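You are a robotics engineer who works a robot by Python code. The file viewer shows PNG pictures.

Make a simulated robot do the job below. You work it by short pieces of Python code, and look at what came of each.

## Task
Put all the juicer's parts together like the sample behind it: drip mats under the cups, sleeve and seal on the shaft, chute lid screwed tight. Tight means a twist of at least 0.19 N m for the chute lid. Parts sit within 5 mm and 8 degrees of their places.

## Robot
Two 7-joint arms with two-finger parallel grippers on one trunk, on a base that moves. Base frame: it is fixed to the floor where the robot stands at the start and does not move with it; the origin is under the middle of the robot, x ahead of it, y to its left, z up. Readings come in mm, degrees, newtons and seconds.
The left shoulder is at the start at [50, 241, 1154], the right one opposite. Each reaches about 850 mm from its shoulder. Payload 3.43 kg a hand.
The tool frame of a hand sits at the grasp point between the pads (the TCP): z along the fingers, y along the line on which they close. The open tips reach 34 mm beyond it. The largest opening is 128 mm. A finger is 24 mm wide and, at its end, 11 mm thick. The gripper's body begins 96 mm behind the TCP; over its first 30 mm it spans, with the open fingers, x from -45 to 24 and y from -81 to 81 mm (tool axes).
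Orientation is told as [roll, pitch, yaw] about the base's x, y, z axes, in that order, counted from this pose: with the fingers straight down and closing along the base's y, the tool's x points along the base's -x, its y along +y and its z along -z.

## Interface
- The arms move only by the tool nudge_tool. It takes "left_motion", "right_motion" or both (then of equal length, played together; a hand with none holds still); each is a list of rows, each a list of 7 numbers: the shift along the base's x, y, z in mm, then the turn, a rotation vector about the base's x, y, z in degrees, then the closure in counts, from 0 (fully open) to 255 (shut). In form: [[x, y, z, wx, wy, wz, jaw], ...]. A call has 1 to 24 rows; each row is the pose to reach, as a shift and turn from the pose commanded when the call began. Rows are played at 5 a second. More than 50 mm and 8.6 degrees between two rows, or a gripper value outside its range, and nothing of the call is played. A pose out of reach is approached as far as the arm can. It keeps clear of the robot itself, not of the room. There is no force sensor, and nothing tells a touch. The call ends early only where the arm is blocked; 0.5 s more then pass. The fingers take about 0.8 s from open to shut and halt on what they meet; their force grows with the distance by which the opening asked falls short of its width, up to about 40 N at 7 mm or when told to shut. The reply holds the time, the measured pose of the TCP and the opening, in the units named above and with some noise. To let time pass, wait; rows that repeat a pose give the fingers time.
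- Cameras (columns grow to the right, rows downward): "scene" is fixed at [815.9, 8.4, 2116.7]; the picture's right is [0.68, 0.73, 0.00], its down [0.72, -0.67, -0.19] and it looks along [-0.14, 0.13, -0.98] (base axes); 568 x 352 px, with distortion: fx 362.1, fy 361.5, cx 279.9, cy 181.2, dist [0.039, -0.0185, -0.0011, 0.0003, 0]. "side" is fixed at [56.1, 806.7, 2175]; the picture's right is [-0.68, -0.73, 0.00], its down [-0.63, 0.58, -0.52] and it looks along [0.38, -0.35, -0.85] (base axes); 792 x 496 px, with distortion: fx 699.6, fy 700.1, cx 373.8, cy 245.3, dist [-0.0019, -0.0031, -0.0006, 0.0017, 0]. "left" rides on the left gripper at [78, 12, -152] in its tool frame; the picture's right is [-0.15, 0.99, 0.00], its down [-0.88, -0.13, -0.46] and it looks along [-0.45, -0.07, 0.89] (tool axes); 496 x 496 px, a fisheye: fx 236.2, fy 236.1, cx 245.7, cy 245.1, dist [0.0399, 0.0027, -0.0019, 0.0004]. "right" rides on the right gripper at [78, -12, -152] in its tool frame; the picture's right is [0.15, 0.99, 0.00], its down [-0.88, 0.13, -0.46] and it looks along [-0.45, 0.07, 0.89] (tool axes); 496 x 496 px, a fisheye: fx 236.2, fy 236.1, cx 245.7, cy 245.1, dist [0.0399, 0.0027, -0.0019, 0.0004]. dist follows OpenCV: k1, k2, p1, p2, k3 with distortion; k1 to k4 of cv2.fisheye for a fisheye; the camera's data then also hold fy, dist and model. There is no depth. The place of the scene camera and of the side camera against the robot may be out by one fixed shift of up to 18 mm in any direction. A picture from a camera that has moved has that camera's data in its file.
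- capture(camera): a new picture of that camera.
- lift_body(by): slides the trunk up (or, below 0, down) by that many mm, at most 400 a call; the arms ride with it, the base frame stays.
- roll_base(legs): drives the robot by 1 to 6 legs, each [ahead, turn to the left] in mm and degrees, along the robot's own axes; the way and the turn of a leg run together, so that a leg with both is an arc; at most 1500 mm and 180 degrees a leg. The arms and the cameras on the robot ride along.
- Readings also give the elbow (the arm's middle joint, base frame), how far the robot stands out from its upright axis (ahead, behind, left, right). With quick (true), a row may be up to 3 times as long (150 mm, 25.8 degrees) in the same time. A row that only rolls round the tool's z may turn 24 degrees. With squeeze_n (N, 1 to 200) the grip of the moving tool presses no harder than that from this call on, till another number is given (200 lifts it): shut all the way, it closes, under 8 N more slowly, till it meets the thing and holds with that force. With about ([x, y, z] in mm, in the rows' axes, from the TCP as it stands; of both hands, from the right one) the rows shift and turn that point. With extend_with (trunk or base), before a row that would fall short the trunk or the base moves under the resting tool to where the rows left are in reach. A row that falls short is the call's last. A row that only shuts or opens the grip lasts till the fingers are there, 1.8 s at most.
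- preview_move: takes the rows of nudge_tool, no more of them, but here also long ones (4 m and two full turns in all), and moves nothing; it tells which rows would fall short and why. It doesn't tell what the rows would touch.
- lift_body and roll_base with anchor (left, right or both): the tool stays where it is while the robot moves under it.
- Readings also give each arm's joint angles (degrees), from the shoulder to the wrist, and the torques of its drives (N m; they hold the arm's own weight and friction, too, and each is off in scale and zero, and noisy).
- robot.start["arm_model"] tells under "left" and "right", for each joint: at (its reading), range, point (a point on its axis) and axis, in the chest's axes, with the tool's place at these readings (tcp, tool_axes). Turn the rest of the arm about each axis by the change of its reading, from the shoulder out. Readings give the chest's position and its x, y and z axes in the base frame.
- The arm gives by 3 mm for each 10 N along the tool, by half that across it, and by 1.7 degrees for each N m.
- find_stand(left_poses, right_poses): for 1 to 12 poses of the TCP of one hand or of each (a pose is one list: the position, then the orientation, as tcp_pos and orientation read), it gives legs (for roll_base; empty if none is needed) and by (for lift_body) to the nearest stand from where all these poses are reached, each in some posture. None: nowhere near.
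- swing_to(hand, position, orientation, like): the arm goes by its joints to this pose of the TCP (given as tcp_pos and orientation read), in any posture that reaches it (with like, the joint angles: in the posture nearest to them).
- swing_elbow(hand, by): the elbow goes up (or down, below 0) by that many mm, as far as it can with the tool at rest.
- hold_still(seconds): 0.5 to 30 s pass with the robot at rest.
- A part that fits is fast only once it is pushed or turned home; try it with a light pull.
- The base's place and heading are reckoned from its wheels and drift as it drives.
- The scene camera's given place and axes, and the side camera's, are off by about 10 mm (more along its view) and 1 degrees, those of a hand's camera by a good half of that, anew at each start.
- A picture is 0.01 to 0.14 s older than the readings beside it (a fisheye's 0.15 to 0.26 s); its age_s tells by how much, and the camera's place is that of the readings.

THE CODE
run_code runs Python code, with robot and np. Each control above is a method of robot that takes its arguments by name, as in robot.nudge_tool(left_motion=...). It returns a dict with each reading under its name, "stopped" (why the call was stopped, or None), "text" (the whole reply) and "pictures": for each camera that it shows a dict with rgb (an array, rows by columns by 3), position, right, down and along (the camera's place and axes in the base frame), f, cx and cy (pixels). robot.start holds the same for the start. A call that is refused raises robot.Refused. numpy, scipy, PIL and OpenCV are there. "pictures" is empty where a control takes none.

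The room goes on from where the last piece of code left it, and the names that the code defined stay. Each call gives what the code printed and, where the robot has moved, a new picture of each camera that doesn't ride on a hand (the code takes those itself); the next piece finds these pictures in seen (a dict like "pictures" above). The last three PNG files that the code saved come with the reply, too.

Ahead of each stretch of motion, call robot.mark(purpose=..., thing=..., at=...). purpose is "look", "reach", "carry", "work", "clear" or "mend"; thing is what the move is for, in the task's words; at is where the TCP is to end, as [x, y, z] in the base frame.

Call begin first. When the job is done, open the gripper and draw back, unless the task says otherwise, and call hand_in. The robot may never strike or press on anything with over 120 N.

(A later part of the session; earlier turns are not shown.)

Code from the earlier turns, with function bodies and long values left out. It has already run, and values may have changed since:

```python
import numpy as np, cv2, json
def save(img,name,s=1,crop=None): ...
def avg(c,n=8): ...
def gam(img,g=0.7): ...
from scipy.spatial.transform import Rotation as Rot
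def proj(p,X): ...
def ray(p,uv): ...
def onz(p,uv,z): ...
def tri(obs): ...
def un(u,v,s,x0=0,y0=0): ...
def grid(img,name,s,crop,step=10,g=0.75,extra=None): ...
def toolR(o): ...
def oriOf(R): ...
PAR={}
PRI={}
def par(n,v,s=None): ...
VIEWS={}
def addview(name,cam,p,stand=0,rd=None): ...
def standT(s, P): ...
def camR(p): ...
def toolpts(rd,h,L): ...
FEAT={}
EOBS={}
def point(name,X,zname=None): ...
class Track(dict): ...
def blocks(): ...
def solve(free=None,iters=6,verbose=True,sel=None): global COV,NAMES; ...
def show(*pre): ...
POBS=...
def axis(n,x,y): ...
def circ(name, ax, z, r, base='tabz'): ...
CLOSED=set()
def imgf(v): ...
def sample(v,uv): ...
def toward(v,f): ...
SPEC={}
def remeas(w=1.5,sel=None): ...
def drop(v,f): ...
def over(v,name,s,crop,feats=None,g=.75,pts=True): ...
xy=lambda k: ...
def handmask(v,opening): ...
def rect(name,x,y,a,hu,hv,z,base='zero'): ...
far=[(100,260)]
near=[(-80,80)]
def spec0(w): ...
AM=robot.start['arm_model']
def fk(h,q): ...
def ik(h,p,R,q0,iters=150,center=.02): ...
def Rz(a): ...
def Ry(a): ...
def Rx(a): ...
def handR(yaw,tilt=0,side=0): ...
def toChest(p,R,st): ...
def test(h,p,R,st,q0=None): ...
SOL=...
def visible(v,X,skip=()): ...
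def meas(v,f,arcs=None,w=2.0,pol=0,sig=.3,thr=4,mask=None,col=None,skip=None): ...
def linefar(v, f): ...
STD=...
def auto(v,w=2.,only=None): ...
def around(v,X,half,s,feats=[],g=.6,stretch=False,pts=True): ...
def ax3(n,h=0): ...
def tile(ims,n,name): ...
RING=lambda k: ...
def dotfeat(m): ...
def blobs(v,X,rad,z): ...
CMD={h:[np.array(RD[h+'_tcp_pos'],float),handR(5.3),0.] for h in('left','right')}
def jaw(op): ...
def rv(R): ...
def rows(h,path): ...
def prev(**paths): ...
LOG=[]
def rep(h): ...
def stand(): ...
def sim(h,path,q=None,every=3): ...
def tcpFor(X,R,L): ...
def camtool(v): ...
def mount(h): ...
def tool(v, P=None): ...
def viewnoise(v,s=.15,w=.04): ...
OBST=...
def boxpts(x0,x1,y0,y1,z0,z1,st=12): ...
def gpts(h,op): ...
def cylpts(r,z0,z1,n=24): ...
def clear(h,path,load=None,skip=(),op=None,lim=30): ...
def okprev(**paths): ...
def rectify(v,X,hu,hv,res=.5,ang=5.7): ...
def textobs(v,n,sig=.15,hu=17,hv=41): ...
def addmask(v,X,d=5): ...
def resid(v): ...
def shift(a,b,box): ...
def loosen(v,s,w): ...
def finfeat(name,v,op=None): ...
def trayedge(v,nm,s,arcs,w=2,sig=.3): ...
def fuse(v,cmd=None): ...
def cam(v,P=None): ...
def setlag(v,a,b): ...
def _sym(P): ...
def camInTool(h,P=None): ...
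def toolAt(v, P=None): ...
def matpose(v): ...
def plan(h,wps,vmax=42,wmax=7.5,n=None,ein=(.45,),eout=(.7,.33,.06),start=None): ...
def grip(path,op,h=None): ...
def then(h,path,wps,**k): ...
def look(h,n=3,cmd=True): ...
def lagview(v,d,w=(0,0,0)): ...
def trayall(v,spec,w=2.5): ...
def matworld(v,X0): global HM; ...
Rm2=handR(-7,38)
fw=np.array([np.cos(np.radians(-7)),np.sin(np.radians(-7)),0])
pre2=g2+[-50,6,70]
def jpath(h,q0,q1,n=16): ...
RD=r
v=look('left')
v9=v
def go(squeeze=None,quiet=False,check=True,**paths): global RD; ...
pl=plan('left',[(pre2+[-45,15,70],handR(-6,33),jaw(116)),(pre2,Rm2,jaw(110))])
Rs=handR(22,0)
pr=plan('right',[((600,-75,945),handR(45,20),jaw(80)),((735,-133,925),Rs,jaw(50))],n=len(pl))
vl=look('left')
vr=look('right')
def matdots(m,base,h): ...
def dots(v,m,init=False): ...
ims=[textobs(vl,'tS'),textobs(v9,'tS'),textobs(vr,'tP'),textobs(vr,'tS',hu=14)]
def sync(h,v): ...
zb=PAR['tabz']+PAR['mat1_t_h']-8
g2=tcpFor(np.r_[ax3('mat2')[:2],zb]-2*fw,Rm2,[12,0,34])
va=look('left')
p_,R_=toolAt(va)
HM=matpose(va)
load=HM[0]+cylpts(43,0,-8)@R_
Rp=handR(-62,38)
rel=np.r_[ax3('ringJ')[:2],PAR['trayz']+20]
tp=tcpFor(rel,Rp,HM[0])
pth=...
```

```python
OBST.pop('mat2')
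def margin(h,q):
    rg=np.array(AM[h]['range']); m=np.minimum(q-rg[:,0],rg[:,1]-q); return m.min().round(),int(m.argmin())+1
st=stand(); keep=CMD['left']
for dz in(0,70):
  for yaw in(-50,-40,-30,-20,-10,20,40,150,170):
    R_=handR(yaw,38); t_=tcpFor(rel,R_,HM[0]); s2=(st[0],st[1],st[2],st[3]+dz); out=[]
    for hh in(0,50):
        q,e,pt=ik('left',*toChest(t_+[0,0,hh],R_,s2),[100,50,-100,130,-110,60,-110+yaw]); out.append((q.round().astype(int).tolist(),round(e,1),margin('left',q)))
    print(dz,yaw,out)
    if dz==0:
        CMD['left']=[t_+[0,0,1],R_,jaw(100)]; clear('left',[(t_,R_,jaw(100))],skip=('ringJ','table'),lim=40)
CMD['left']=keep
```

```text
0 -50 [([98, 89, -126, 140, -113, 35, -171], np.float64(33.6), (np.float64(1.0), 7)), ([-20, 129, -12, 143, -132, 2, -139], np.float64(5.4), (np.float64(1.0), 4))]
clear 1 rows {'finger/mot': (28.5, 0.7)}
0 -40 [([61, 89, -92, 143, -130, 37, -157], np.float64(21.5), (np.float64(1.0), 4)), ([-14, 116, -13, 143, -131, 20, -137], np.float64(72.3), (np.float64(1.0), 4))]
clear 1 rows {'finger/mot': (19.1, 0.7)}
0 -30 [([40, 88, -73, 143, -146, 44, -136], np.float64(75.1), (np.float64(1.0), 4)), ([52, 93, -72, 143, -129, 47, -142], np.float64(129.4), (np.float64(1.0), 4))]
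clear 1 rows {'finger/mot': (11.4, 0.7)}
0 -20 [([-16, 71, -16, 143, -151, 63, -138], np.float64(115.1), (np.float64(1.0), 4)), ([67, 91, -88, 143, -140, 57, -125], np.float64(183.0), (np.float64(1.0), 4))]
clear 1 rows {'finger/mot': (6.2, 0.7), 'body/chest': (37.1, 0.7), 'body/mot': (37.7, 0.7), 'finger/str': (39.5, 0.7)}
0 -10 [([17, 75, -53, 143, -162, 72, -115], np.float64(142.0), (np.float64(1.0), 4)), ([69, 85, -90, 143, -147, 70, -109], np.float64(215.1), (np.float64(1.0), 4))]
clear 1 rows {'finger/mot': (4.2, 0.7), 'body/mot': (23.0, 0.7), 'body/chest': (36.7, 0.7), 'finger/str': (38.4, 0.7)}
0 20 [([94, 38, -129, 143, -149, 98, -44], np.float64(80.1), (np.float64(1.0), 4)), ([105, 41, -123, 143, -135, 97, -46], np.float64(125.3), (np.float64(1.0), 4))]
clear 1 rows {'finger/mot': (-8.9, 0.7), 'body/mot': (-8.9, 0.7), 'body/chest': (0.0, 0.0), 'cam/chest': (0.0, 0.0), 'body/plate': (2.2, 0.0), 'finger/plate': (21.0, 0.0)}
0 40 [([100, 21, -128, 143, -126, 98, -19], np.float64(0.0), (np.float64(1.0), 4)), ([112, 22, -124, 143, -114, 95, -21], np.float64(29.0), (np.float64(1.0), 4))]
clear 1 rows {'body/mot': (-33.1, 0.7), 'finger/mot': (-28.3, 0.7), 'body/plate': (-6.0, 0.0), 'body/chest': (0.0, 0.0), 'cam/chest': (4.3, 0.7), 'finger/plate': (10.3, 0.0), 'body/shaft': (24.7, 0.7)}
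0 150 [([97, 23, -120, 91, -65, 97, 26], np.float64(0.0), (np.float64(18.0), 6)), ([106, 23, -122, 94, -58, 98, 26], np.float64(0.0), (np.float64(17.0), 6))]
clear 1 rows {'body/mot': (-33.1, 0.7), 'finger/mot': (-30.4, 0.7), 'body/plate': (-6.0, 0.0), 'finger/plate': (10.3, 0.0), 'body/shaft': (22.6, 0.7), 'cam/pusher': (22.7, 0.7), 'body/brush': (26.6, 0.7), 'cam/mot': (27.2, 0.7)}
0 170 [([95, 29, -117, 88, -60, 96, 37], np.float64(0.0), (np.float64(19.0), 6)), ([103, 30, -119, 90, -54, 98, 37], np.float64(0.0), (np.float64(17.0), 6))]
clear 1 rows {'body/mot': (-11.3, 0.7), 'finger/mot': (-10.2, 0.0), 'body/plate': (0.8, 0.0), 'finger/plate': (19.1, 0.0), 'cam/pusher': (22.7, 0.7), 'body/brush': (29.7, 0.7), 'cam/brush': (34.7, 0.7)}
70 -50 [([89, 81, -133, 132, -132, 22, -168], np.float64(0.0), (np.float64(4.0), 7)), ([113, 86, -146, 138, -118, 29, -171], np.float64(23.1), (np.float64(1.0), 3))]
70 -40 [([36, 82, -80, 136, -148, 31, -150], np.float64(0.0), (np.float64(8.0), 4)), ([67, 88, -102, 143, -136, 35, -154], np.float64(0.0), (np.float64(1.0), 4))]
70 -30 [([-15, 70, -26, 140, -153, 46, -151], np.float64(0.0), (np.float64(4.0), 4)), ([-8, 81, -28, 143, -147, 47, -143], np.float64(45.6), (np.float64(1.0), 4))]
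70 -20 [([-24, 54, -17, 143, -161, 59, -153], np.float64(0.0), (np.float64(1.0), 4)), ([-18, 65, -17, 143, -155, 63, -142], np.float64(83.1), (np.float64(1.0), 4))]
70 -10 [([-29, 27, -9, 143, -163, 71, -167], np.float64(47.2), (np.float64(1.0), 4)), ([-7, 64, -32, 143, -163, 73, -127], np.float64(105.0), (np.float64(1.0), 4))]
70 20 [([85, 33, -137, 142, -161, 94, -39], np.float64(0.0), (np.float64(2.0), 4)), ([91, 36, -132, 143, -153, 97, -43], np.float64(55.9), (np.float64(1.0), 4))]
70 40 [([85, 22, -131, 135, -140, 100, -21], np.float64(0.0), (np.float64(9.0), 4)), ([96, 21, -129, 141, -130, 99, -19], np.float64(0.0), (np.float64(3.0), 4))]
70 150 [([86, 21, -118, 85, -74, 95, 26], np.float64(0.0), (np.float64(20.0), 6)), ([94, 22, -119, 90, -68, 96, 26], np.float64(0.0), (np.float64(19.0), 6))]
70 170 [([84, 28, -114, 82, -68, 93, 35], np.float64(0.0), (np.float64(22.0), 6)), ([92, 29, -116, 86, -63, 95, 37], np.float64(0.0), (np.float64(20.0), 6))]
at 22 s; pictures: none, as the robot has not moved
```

```python
Rp=handR(-43,38); tp=tcpFor(rel,Rp,HM[0])
robot.mark(purpose='carry',thing='drip mat',at=tp.round(1).tolist())
z0=RD['chest position'][2]
RD=robot.lift_body(by=70); print(RD['stopped'],RD['chest position'],RD['trunk travel left (down, up)'])
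for h in CMD: CMD[h][0]=CMD[h][0]+[0,0,70]; rep(h)
pth=plan('left',[((850,180,985),handR(-10,38)),((700,230,1005),handR(-20,38)),((605,245,945),handR(-34,38)),(tp+[4,0,25],Rp)],vmax=42)
clear('left',pth+[(tp,Rp,jaw(100))],load,op=86,lim=45); sim('left',pth); prev(left=pth+[(tp,Rp,jaw(100))])
```

```text
None [209.8, 9.9, 1220.7] [-395.0, 6.0]
left t 23.7 pos [952.6 155.1 913.7] err [ 0.3  1.5 -2.4] [-0.3 -0.2  0.1] open 83.6 q [81.1, 5.8, -100.2, 38.8, -106.3, 41.6, -148.1] elbow [541.7, 291.8, 1168.0] tq [18.64, -0.05, 4.19, -0.62, -0.16, -0.44, -0.09] chest [209.8, 9.9, 1220.7]
right t 23.7 pos [ 735.1 -131.6  994.5] err [-0.3 -0.8 -0.4] [ 0.1  0.2 -0.1] open 50.6 q [101.8, 35.5, -105.8, 88.2, -79.5, 81.6, -146.2] elbow [554.1, -365.8, 1274.2] tq [15.45, -0.11, 6.64, -0.44, -0.01, 0.15, 0.06] chest [209.8, 9.9, 1220.7]
clear 16 rows {'finger/ringJ': (-3.2, 15.7), 'load/ringJ': (-1.7, 15.7), 'finger/mot': (12.3, 11.3), 'load/brush': (17.8, 9.0), 'finger/table': (21.8, 15.7), 'finger/brush': (22.2, 9.3), 'load/mot': (22.5, 12.3), 'load/table': (23.3, 15.7), 'load/pusher': (36.0, 10.3), 'finger/plate': (37.8, 10.7), 'cam/str': (40.7, 15.7)}
0 [939. 156. 928.] [  84   10 -102   48 -108   43 -142] 0.0 elbow [ 540.  317. 1184.]
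3 [840. 183. 987.] [  93   32 -103   89 -117   52 -126] 0.0 elbow [ 497.  425. 1232.]
6 [ 729.  223. 1004.] [  96   53 -103  117 -120   54 -127] 0.0 elbow [ 417.  507. 1238.]
9 [624. 243. 960.] [  91   72 -109  133 -124   44 -142] 0.0 elbow [ 326.  552. 1217.]
12 [540. 252. 894.] [  80   83 -116  138 -135   32 -156] 0.0 elbow [ 260.  564. 1203.]
14 [528. 253. 884.] [  77   85 -115  138 -137   30 -157] 0.0 elbow [ 253.  564. 1201.]
every row is in reach
at 24 s; pictures: scene, side
```

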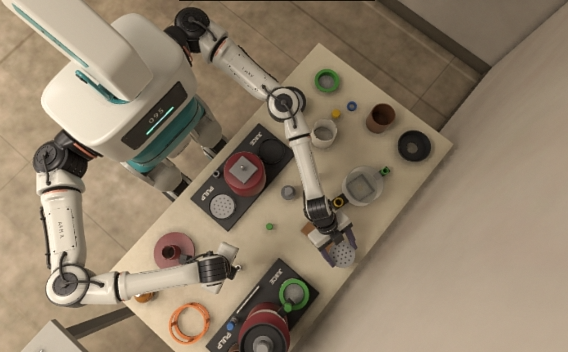

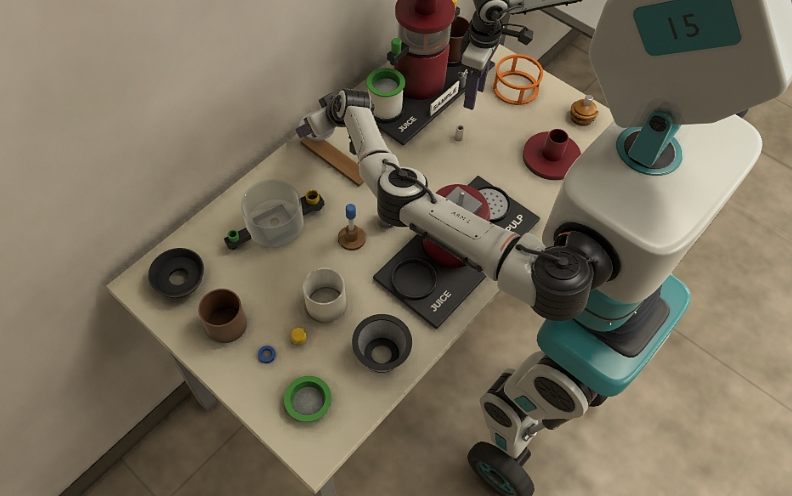

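```python
pth=plan('left',[((850,182,990),handR(-10,38)),((695,242,1018),handR(-22,38)),((600,260,955),handR(-36,38)),(tp+[3,0,24],Rp)],vmax=42)
clear('left',pth,load,op=86,lim=45)
go(left=pth); v=look('left'); lagview(v,(1.5,0,1.5))
mk=VIEWS[v].pop('mask'); HM=matpose(v); VIEWS[v]['mask']=mk
p_,R_=toolAt(v); addmask(v,p_+load@R_.T)
im=textobs(v,'tJ'); solve(verbose=False)
trayall(v,{'l':[(.08,.92)],'n':[(.6,.95)]}); meas(v,'ringJ_lip',[(-75,75)],2.5,1,thr=2,sig=.4)
solve(); resid(v); show(v,'ringJ_x','ringJ_y','trayz','lip')
over(v,'a.png',4,(60,60,440,340),['ringJ_lip','hold_o']+[f for vv,f in EOBS if vv==v],g=.55)
```

```text
clear 15 rows {'finger/mot': (20.4, 12.0), 'finger/ringJ': (20.8, 14.7), 'load/ringJ': (22.3, 14.7), 'load/mot': (24.0, 14.7), 'load/brush': (25.2, 9.3), 'finger/brush': (36.7, 9.7)}
left t 26.9 pos [526.6 254.  881.7] err [-0.1  1.  -1.6] [-0.   0.2 -0.1] open 83.6 q [76.9, 84.0, -117.7, 136.8, -138.9, 28.2, -156.1] elbow [257.2, 563.3, 1201.6] tq [5.38, 1.25, 4.38, 2.61, -0.09, -0.6, -0.02] chest [208.7, 8.6, 1227.0]
left13 tool-cmd [-0.98  0.31 -2.3 ] [-0.07  0.15 -0.13]
n dots 19 rms 0.14 world [536.5 243.  856.4] [-0.001 -0.     1.   ] tool [ 3.7 -0.3 28.7] [-0.614 -0.004 -0.789]
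{'scene0': 0.18, 'side0': 0.23, 'left0': 0.18, 'right0': 0.17, 'left1': 0.2, 'right1': 0.2, 'right2': 0.24, 'right3': 0.19, 'side1': 0.21, 'right4': 0.12, 'right7': 0.07, 'left10': 0.13, 'left9': 0.18, 'right11': 0.12, 'left13': 0.17} step 0.006
tJ [-0.12 -0.06]; tray.n@left13 70 0.02 0.18; ringJ_lip 69 -0.09 0.51; 
left13_dx=-0.1(0.3) left13_wx=-0.0(0.1) left13_dy=-0.4(0.3) left13_wy=-0.0(0.1) left13_dz=0.3(0.3) left13_wz=0.0(0.1) left13_lag=0.5(0.2)
ringJ_x=535.1(0.5)
ringJ_y=244.1(0.4)
trayz=813.7(0.9)
lip_r=45.5(0.2) lip_h=12.6(0.5)
at 27 s; pictures: scene, side, a.png
```

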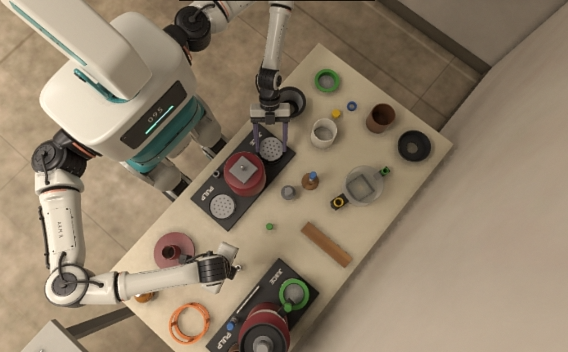

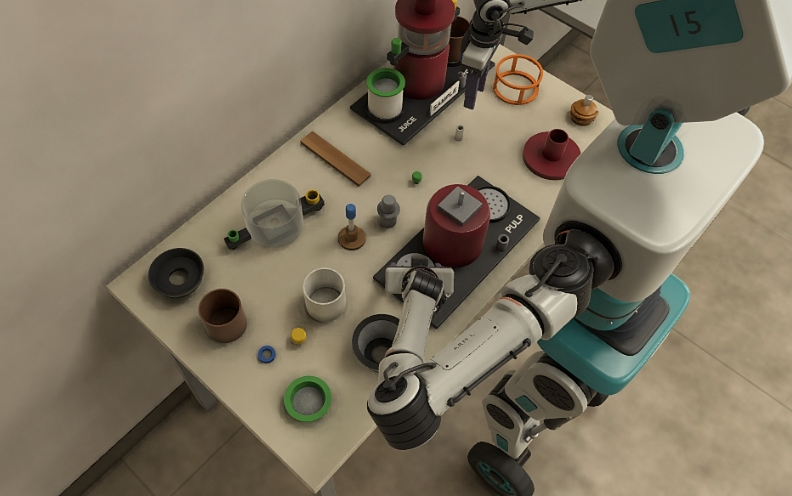

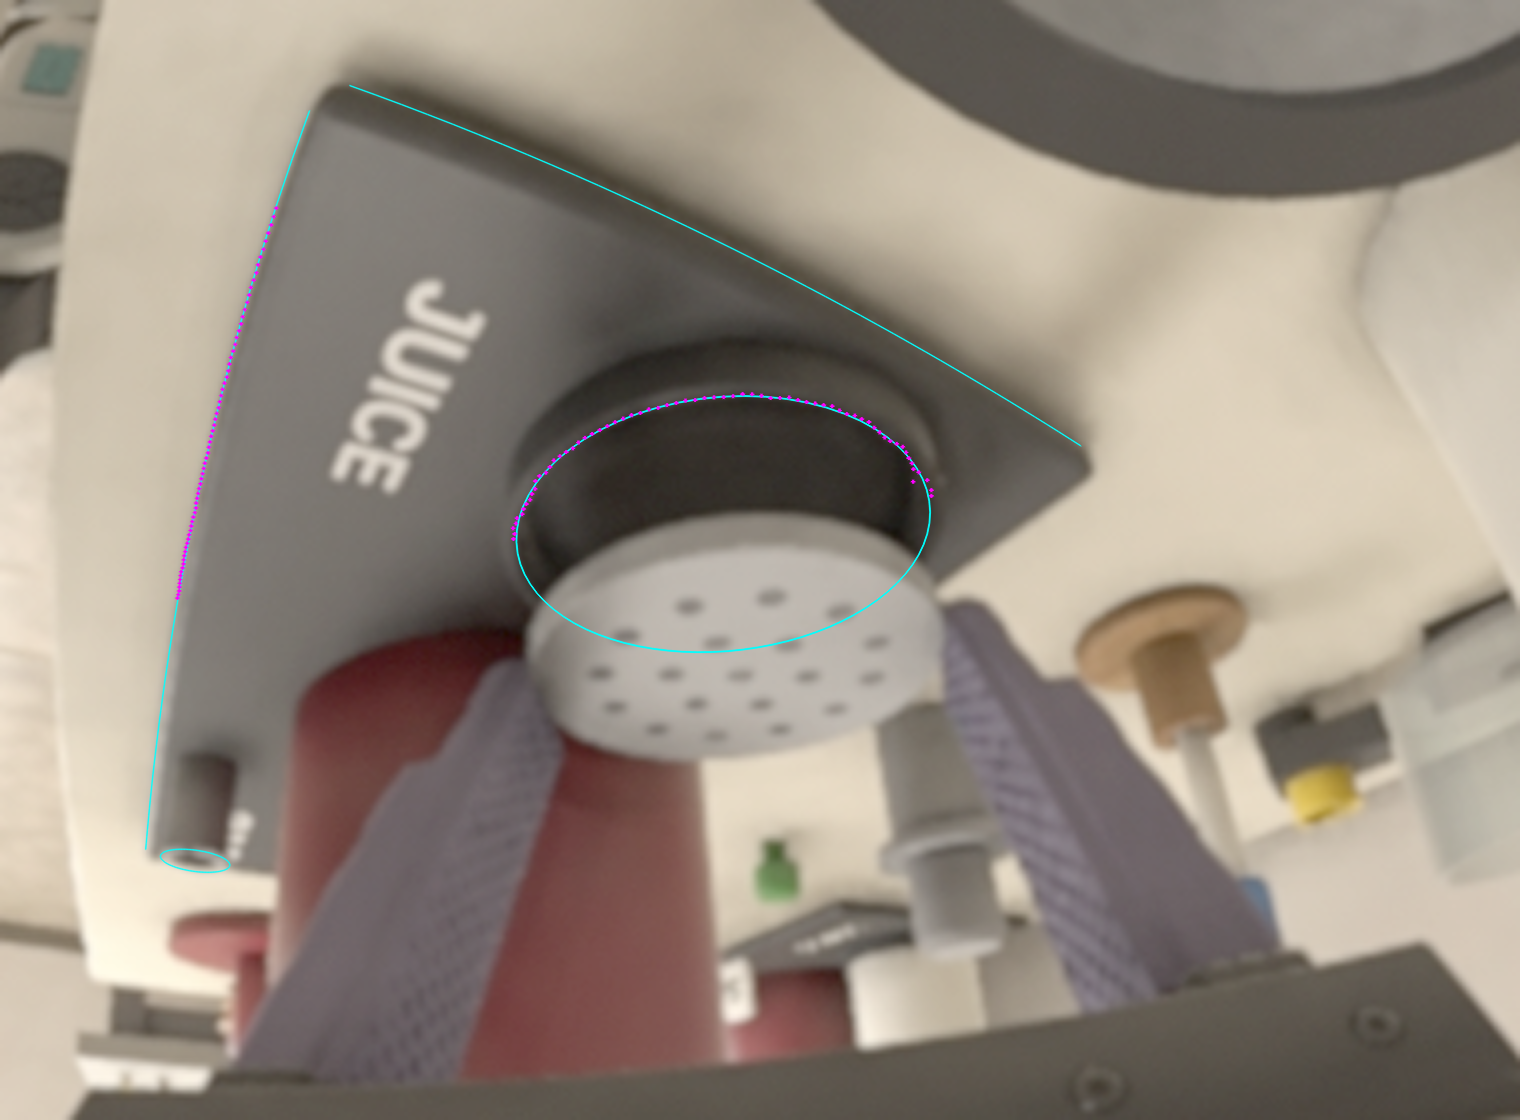

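```python
sync('left',v)
tp=tcpFor(np.r_[ax3('ringJ')[:2],PAR['trayz']+PAR['lip_h']+10],Rp,[3.8,-.3,28.4]); print(tp)
Rc=handR(42,0); pre=ax3('wcup',85+62)+[-8,-8,0]
p1=plan('left',[(tp,Rp)],vmax=18,eout=(.6,.2))
p2=then('left',grip(p1,102)[-1:],[(tp+[22,18,45],handR(-38,33),None),((590,345,975),handR(0,15),jaw(110)),(pre,Rc,jaw(112))])
clear('left',p1+p2,skip=('ringJ',),lim=35); okprev(left=p1+p2)
go(left=p1)
robot.mark(purpose='clear',thing='drip mat',at=(tp+[22,18,45]).round(1).tolist())
go(left=p2[:1],quiet=True)
robot.mark(purpose='reach',thing='juice cup',at=ax3('wcup',80).round(1).tolist())
go(left=p2[1:])
v=look('left'); lagview(v,(-.5,-2,1),(0,0,-.3))
axis('matJ',*ax3('ringJ')[:2]); matdots('matJ','trayz',8.2)
over(v,'a.png',3,(0,0,496,380),['ringJ_lip','wcup_t','wcup_b','str_o','bcup_t','bcup_b','seal_o','yplug_t','sieve_o','hop_t','bowl_t'])
```

```text
sync [-0.98  0.31 -2.3 ] [-0.07  0.15 -0.13]
[524.70876556 254.1807832  861.02627652]
clear 20 rows {'finger/mot': (21.7, 3.7), 'finger/table': (24.6, 2.7), 'finger/wcup': (30.6, 19.7)}
left t 27.8 pos [525.5 254.4 861.1] err [0.8 0.2 0.1] [-0.   0.2 -0.1] open 83.6 q [73.2, 81.8, -117.9, 134.1, -145.3, 25.8, -151.4] elbow [267.3, 560.9, 1197.9] tq [5.73, 1.93, 4.35, 2.85, -0.04, -0.47, -0.09] chest [208.7, 8.6, 1227.0]
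left t 32.3 pos [618.8 415.4 950.1] err [1.1 2.2 0.9] [-0.1  0.1 -0.1] open 111.5 q [96.8, 66.7, -105.8, 101.7, -89.2, 80.1, -108.9] elbow [351.0, 540.3, 1236.8] tq [10.37, -0.63, 6.28, -0.28, -0.06, -0.03, -0.06] chest [208.6, 8.6, 1226.6]
left14 tool-cmd [1.11 1.54 1.16] [-0.06  0.05 -0.07]
at 32 s; pictures: scene, side, a.png
```

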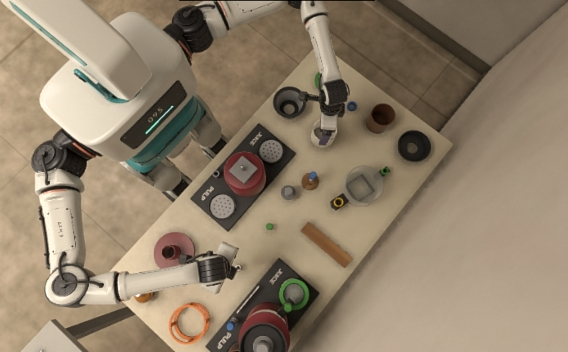

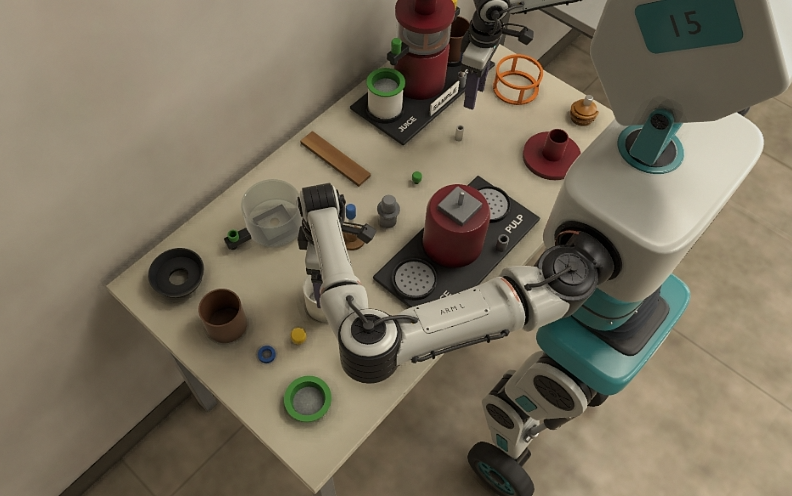

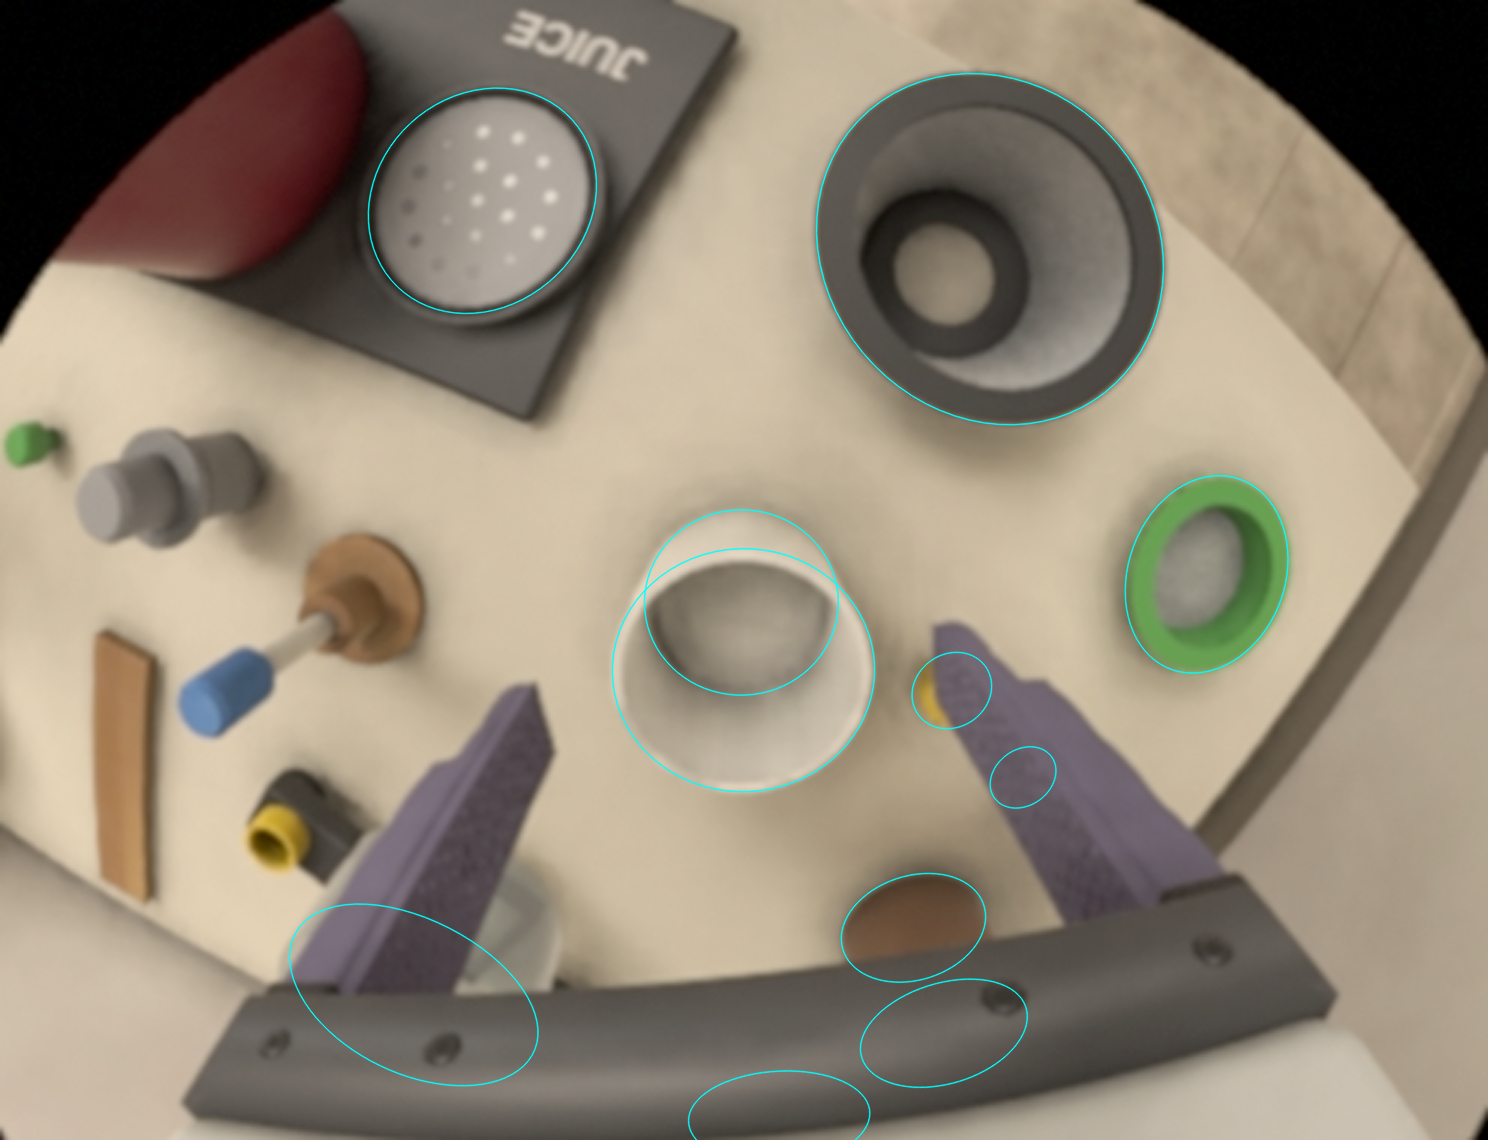

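```python
vs=look('side'); vc=look('scene'); print(dots(vs,'matJ',True),dots(vc,'matJ'),dots(vc,'matP'))
textobs(v,'tJ'); trayall(v,{'l':[(.08,.92)],'f':[(.05,.35)]})
circ('wcup_i','wcup','wcup_t_h',39.5)
for f in('sieve_o','sieve_i','str_o','str_i','wcup_t','bcup_b'): meas(v,f,w=2,**STD[f])
meas(v,'wcup_i',near,2,1); meas('left1','wcup_i',near,2,1); meas('side0','wcup_i',near,2,1);meas(v,'str_hole',near,2,-1)
solve(); resid(v); show(v,'matJ','matP','ringJ_x','ringJ_y','wcup','bcup','tabz','trayz','str','sieve')
Mx=FEAT['matJ_dots'](PAR,np.arange(19)); o=[o for o in POBS if o[0]==vs and o[1]=='matJ_dots'][0]; print('dot resid',np.abs(proj(cam(vs),Mx[o[2]])-o[3]).max())
tile([around(vs,ax3('ringJ',20),30,10),around(v,ax3('wcup',60),60,5,['wcup_t','wcup_i'])],2,'a.png')
```

```text
19 19 19
{'scene0': 0.19, 'side0': 0.21, 'left0': 0.18, 'right0': 0.19, 'left1': 0.27, 'right1': 0.19, 'right2': 0.24, 'right3': 0.2, 'side1': 0.21, 'right4': 0.12, 'right7': 0.07, 'left10': 0.14, 'left9': 0.18, 'right11': 0.12, 'left13': 0.17, 'side15': 0.1, 'scene16': 0.19, 'left14': 0.19} step 0.018
tJ [-0.02 -0.02]; tray.f@left14 63 0.07 0.11; sieve_o 68 0.05 0.19; sieve_i 51 -0.11 0.37; str_o 47 -0.24 0.24; str_i 70 0.25 0.17; wcup_t 56 0.11 0.13; bcup_b 49 0.06 0.26; wcup_i 70 -0.06 0.18; str_hole 40 -0.06 0.24; 
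left14_dx=-0.2(0.3) left14_wx=-0.1(0.0) left14_dy=0.2(0.3) left14_wy=0.0(0.0) left14_dz=-0.2(0.3) left14_wz=-0.0(0.0) left14_lag=0.2(0.2)
matJ_x=535.4(0.4) matJ_y=242.9(0.4) matJ_a=29.0(0.5) matJ_h=7.6(0.5)
matP_x=561.7(0.4) matP_y=-24.2(0.4) matP_t_h=8.0 matP_a=33.2(0.3) matP_h=8.1(0.3)
ringJ_x=535.6(0.4)
ringJ_y=243.9(0.4)
wcup_x=626.2(0.4) wcup_y=420.8(0.4) wcup_t_h=82.8(0.5) wcup_t_r=43.5(0.2) wcup_b_r=42.5(0.2) wcup_i_r=39.4(0.1)
bcup_x=730.7(0.5) bcup_y=609.9(0.6) bcup_t_h=79.7(0.7) bcup_t_r=42.7(0.4) bcup_b_r=42.9(0.2)
tabz=802.5(0.8)
trayz=814.0(0.7)
strainer_x=459.8(0.4) strainer_y=410.6(0.4) str_o_h=63.9(0.4) str_o_r=60.6(0.1) str_i_r=47.7(0.1) str_hole_h=2.5(1.0) str_hole_r=21.5(0.2) stray_x=939.5(0.6) stray_y=-184.1(0.5) stray_a=5.3(0.1) strayb_x=0.0 strayb_y=0.0 strayb_a=0.0
sieve_x=483.4(0.5) sieve_y=588.8(0.5) sieve_o_h=17.6(0.5) sieve_o_r=47.7(0.2) sieve_i_r=35.4(0.2)
dot resid 0.20427420652634964
at 32 s; pictures: a.png
```

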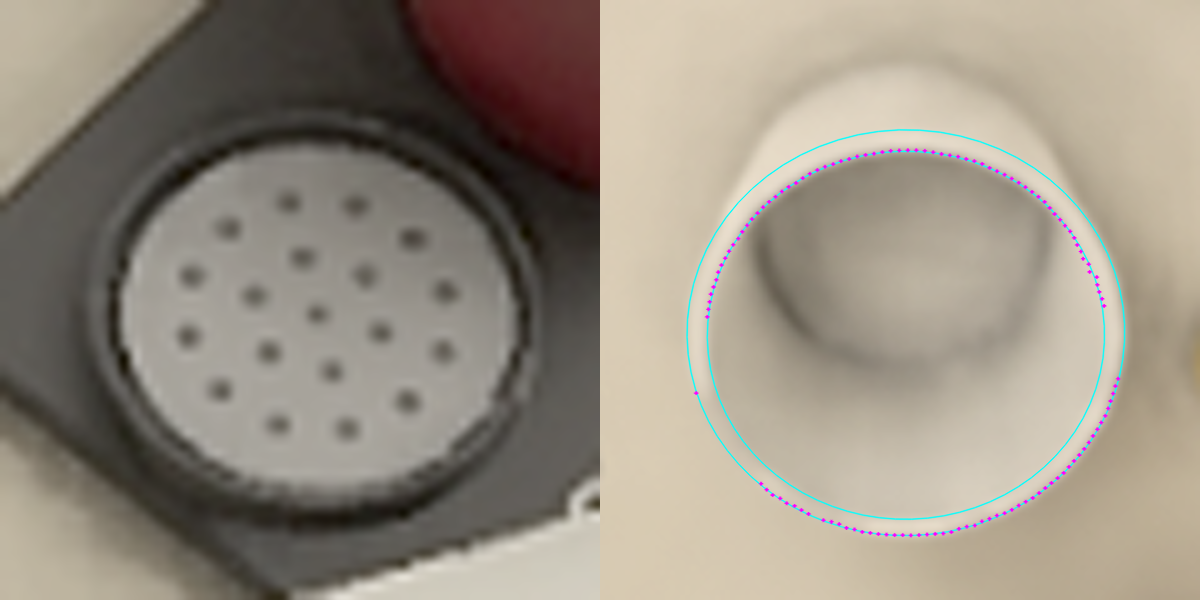

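```python
def sync(h,v,k=1.):
    p,R=tool(v); d=p-CMD[h][0]; w=rv(R@CMD[h][1].T); print('sync',d.round(2),w.round(2)); CMD[h][0]=CMD[h][0]+k*d; CMD[h][1]=Rot.from_rotvec(np.radians(w)*k).as_matrix()@CMD[h][1]
sync('left',v)
g=ax3('wcup',79)
go(left=grip(plan('left',[(g,Rc,jaw(106))],vmax=30,eout=(.6,.2)),77))
va=look('left'); p_,R_=tool(va); Hc=R_.T@(ax3('wcup')-p_); Hc[1]=0; print(Hc)
def gone(name,*feats):
    OBST.pop(name,None); SOL.pop(name,None)
    for f in feats: STD.pop(f,None)
# keep old views' edges as they are once a part has moved
def freeze():
    SPEC.clear()
freeze(); gone('wcup','wcup_t')
load=Hc+cylpts(43,0,83)@R_
zm=PAR['trayz']+8; tp=tcpFor(np.r_[ax3('ringJ')[:2],zm],Rc,Hc)
pth=plan('left',[(g+[-5,-10,40],None),(tp+[25,50,42],None),(tp+[0,0,16],None)],vmax=35)
clear('left',pth+[(tp,Rc,jaw(100))],load,op=86,lim=40)
robot.mark(purpose='carry',thing='juice cup',at=tp.round(1).tolist())
go(left=pth); v=look('left'); lagview(v,(0,0,1))
def held(name,v,origin,sp=2.,sw=2.,Robj=None):
    # object frame (origin, z up) given in the tool frame
    for a,x in zip('xyz',origin): par(f'{name}_h{a}',x,sp); par(f'{name}_w{a}',0,sw)
    HELD[name]=Robj
def heldpose(name,P=None):
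    P=P or PAR; return np.array([P[f'{name}_h{a}'] for a in 'xyz']),cv2.Rodrigues(np.radians([P[f'{name}_w{a}'] for a in 'xyz']))[0]@HELD[name]
def heldcirc(name,v,tag,z,r,cx=0,cy=0):
    f=f'{name}.{tag}@{v}'
    def fn(P,t):
        t=np.atleast_1d(t); zz=P[z] if isinstance(z,str) else z; rr=P[r] if isinstance(r,str) else r; p,R=toolAt(v,P); o,Ro=heldpose(name,P); W=R@Ro
        a=t-np.arctan2(W[1,0],W[0,0]); return p+R@o+np.c_[cx+rr*np.cos(a),cy+rr*np.sin(a),np.full(len(t),zz)]@W.T
    FEAT[f]=fn; CLOSED.add(f); return f
HELD={}
held('Hw',v,Hc,Robj=R_.T)
fs=[heldcirc('Hw',v,'t','wcup_t_h','wcup_t_r'),heldcirc('Hw',v,'i','wcup_t_h','wcup_i_r'),heldcirc('Hw',v,'b',0,'wcup_b_r')]
over(v,'a.png',4,(100,60,440,350),fs+['ringJ_lip','hold_o','plate_n','plate_l'],g=.7)
```

```text
sync [1.11 1.54 1.16] [-0.06  0.05 -0.07]
left t 34.8 pos [627.6 420.  881.1] err [ 1.4 -0.8 -0.4] [-0.1  0.  -0.1] open 85.2 q [90.6, 63.3, -110.4, 96.2, -91.8, 70.2, -110.3] elbow [368.0, 537.7, 1221.7] tq [10.63, -0.31, 6.01, -0.46, 0.07, 0.09, -0.05] chest [209.4, 8.7, 1226.4]
left17 tool-cmd [ 0.14 -1.12 -0.55] [-0.09  0.02 -0.09]
[-0.74743091  0.         78.45256966]
clear 11 rows {'load/ringJ': (-5.6, 10.7), 'load/table': (5.2, 0.0), 'finger/mot': (12.4, 10.7), 'load/mot': (24.1, 9.7), 'finger/plate': (32.4, 10.7), 'body/plate': (34.9, 10.7), 'finger/yplug': (36.3, 0.0), 'load/yplug': (38.3, 0.0), 'finger/ringJ': (39.0, 10.7)}
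left t 37.1 pos [533.2 243.  916.3] err [-1.9 -0.4 -0.2] [ 0.1 -0.1 -0.1] open 85.2 q [95.1, 53.1, -110.6, 127.8, -97.9, 75.3, -68.2] elbow [414.4, 507.0, 1229.0] tq [10.08, 0.05, 5.26, -0.01, 0.15, -0.01, -0.08] chest [210.0, 8.9, 1220.8]
left18 tool-cmd [-1.7  -0.09 -0.75] [ 0.08 -0.04 -0.04]
at 37 s; pictures: scene, side, a.png
```

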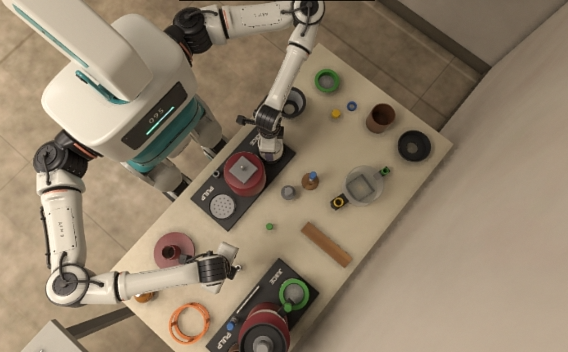

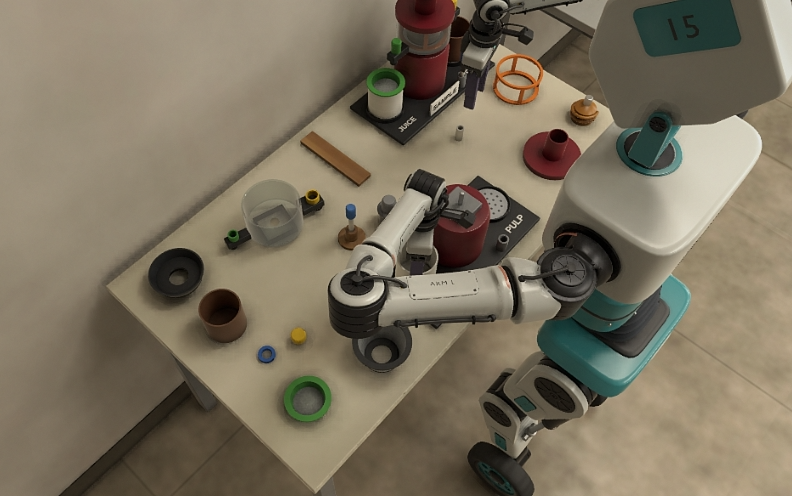

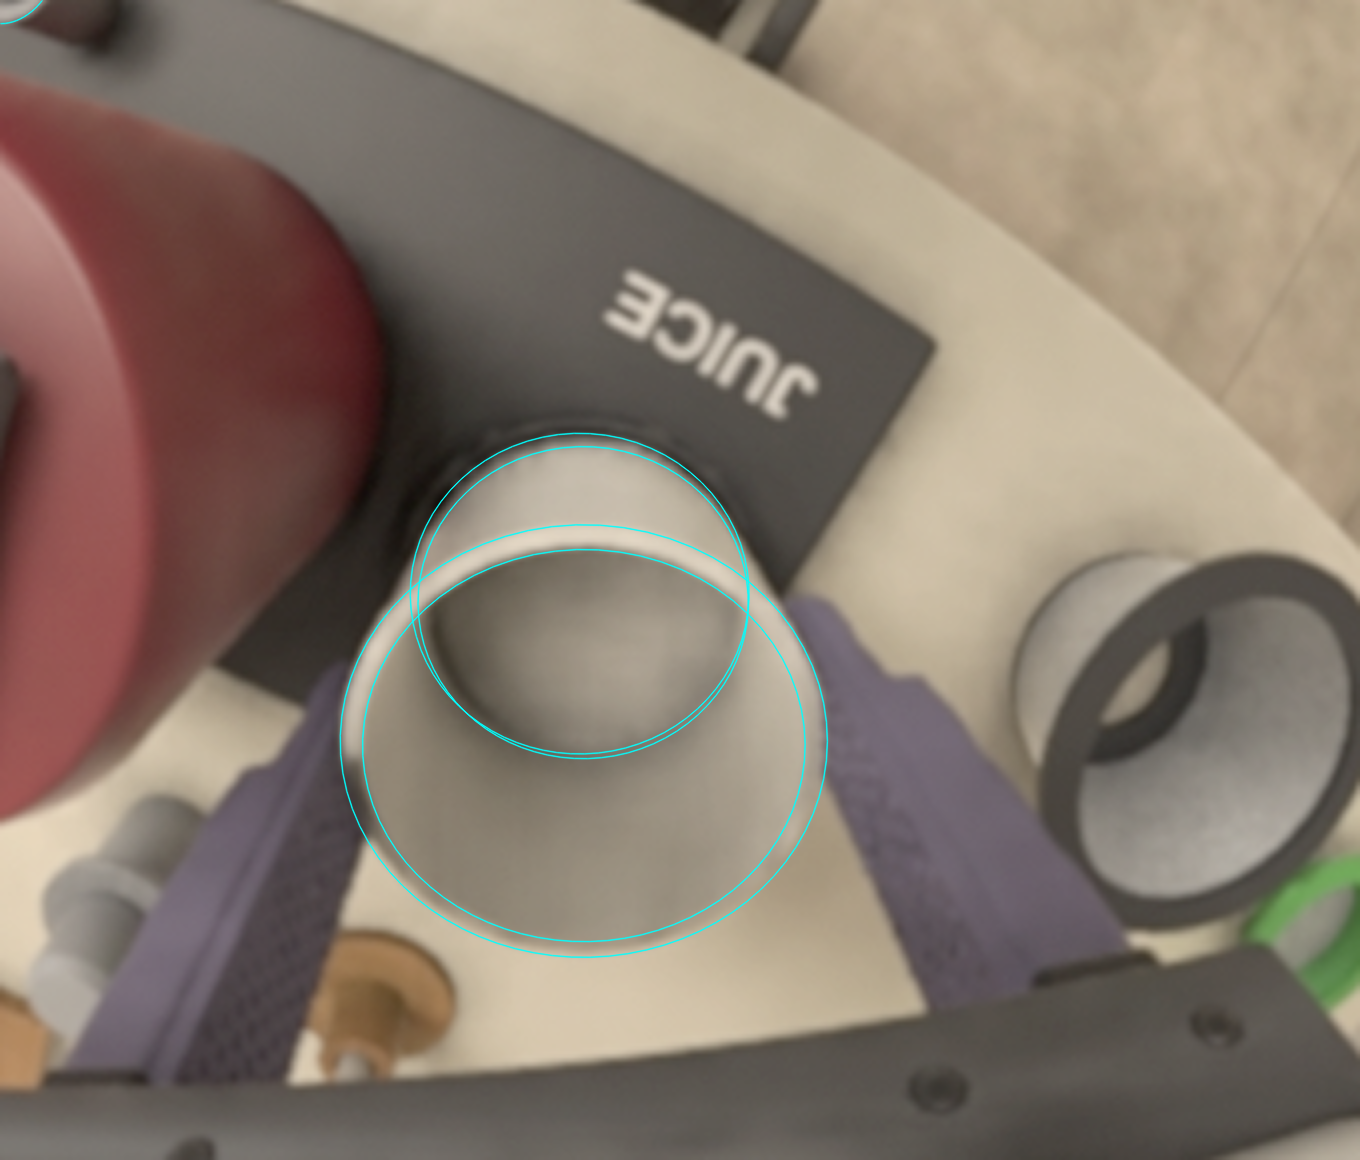

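```python
p_,R_=toolAt(v); addmask(v,p_+load@R_.T); mk=VIEWS[v]['mask']
textobs(v,'tJ'); trayall(v,{'l':[(.05,.35)],'n':[(.6,.95)]}); meas(v,'str_o',w=2,**STD['str_o'])
VIEWS[v]['mask']=None; meas(v,fs[1],near,2,1); meas(v,fs[2],[(-50,50)],2,-1); VIEWS[v]['mask']=mk
solve(); resid(v); show(v,'Hw')
def here(v):
    # settled tool pose: the picture's fit without its lag
    k=PAR.get(v+'_lag'); 
    if k is not None: PAR[v+'_lag']=0
    o=toolAt(v)
    if k is not None: PAR[v+'_lag']=k
    return o
def sync(h,v,k=1.):
    p,R=here(v); d=p-CMD[h][0]; w=rv(R@CMD[h][1].T); print('sync',d.round(2),w.round(2)); CMD[h][0]=CMD[h][0]+k*d; CMD[h][1]=Rot.from_rotvec(np.radians(w)*k).as_matrix()@CMD[h][1]
sync('left',v)
o,Ro=heldpose('Hw'); tp=tcpFor(np.r_[ax3('ringJ')[:2],PAR['trayz']+8-.5],Rc,o); print(tp)
p1=plan('left',[(np.r_[tp[:2],tp[2]+7],Rc),(tp,Rc)],vmax=8,eout=(.6,.2))
Rv=handR(55,0); pre=ax3('sieve',34+55)+[-5,-8,0]
p2=then('left',grip(p1,100)[-1:],[(tp+[0,3,50],Rc,None),(tp+[-8,70,80],None,jaw(108)),((492,480,965),handR(52),jaw(116)),(pre,Rv,jaw(118))])
OBST['wcupJ']=('ringJ',20,103,43)
clear('left',p1+p2,lim=35); okprev(left=p1+p2)
go(left=p1)
robot.mark(purpose='clear',thing='juice cup',at=(tp+[0,3,50]).round(1).tolist())
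go(left=p2[:1],quiet=True)
robot.mark(purpose='reach',thing='sieve',at=ax3('sieve',37).round(1).tolist())
go(left=p2[1:])
v=look('left'); lagview(v,(.3,-1.5,1.5))
axis('cupJ',*ax3('ringJ')[:2]); circ('cupJ_t','cupJ',91,'wcup_t_r','trayz'); circ('cupJ_i','cupJ','cupJ_t_h','wcup_i_r','trayz')
over(v,'a.png',3,(0,0,496,380),['cupJ_t','cupJ_i','str_o','bcup_t','bcup_b','seal_o','seal_i','yplug_t','sieve_o','sieve_i'])
```

```text
{'scene0': 0.19, 'side0': 0.21, 'left0': 0.19, 'right0': 0.18, 'left1': 0.27, 'right1': 0.19, 'right2': 0.24, 'right3': 0.2, 'side1': 0.21, 'right4': 0.12, 'right7': 0.07, 'left10': 0.14, 'left9': 0.18, 'right11': 0.12, 'left13': 0.18, 'side15': 0.1, 'scene16': 0.2, 'left14': 0.19, 'left18': 0.11} step 0.016
tJ [0.03 0.26]; tray.l@left18 38 -0.04 0.09; tray.n@left18 70 -0.01 0.06; str_o 41 -0.11 0.4; Hw.i@left18 61 0.02 0.27; Hw.b@left18 59 0.05 0.61; 
left18_dx=0.1(0.3) left18_wx=0.0(0.1) left18_dy=0.3(0.3) left18_wy=-0.0(0.1) left18_dz=-0.2(0.3) left18_wz=-0.0(0.1) left18_lag=0.1(0.3)
Hw_hx=-0.2(0.5) Hw_wx=-0.1(0.2) Hw_hy=0.2(0.4) Hw_wy=0.4(0.2) Hw_hz=78.8(1.2) Hw_wz=-0.0(2.0)
sync [-1.54  0.26 -0.91] [ 0.09 -0.05 -0.04]
[535.73121377 243.51137424 900.82400442]
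clear 18 rows {'finger/wcupJ': (-5.6, 0.0), 'finger/mot': (9.2, 4.7), 'finger/plate': (29.2, 4.7), 'body/plate': (35.0, 4.7)}
left t 38.1 pos [537.8 242.8 902.9] err [ 2.1 -0.7  2.1] [-0.  -0.1 -0.1] open 85.2 q [93.4, 52.4, -111.2, 126.5, -99.6, 74.0, -68.3] elbow [418.6, 508.1, 1226.0] tq [8.25, -0.58, 4.42, 0.25, -0.28, -0.38, 0.0] chest [209.5, 8.8, 1220.9]
left t 41.9 pos [479.8 580.6 892.9] err [1.3 0.1 0.9] [-0.2 -0.1  0. ] open 117.2 q [92.3, 96.8, -108.9, 101.6, -93.7, 73.7, -125.0] elbow [193.3, 562.4, 1213.6] tq [4.51, 0.21, 6.0, 0.46, -0.06, 0.13, 0.02] chest [209.6, 9.0, 1221.9]
left19 tool-cmd [ 1.19 -0.77  1.02] [-0.09 -0.05 -0.05]
at 42 s; pictures: scene, side, a.png
```

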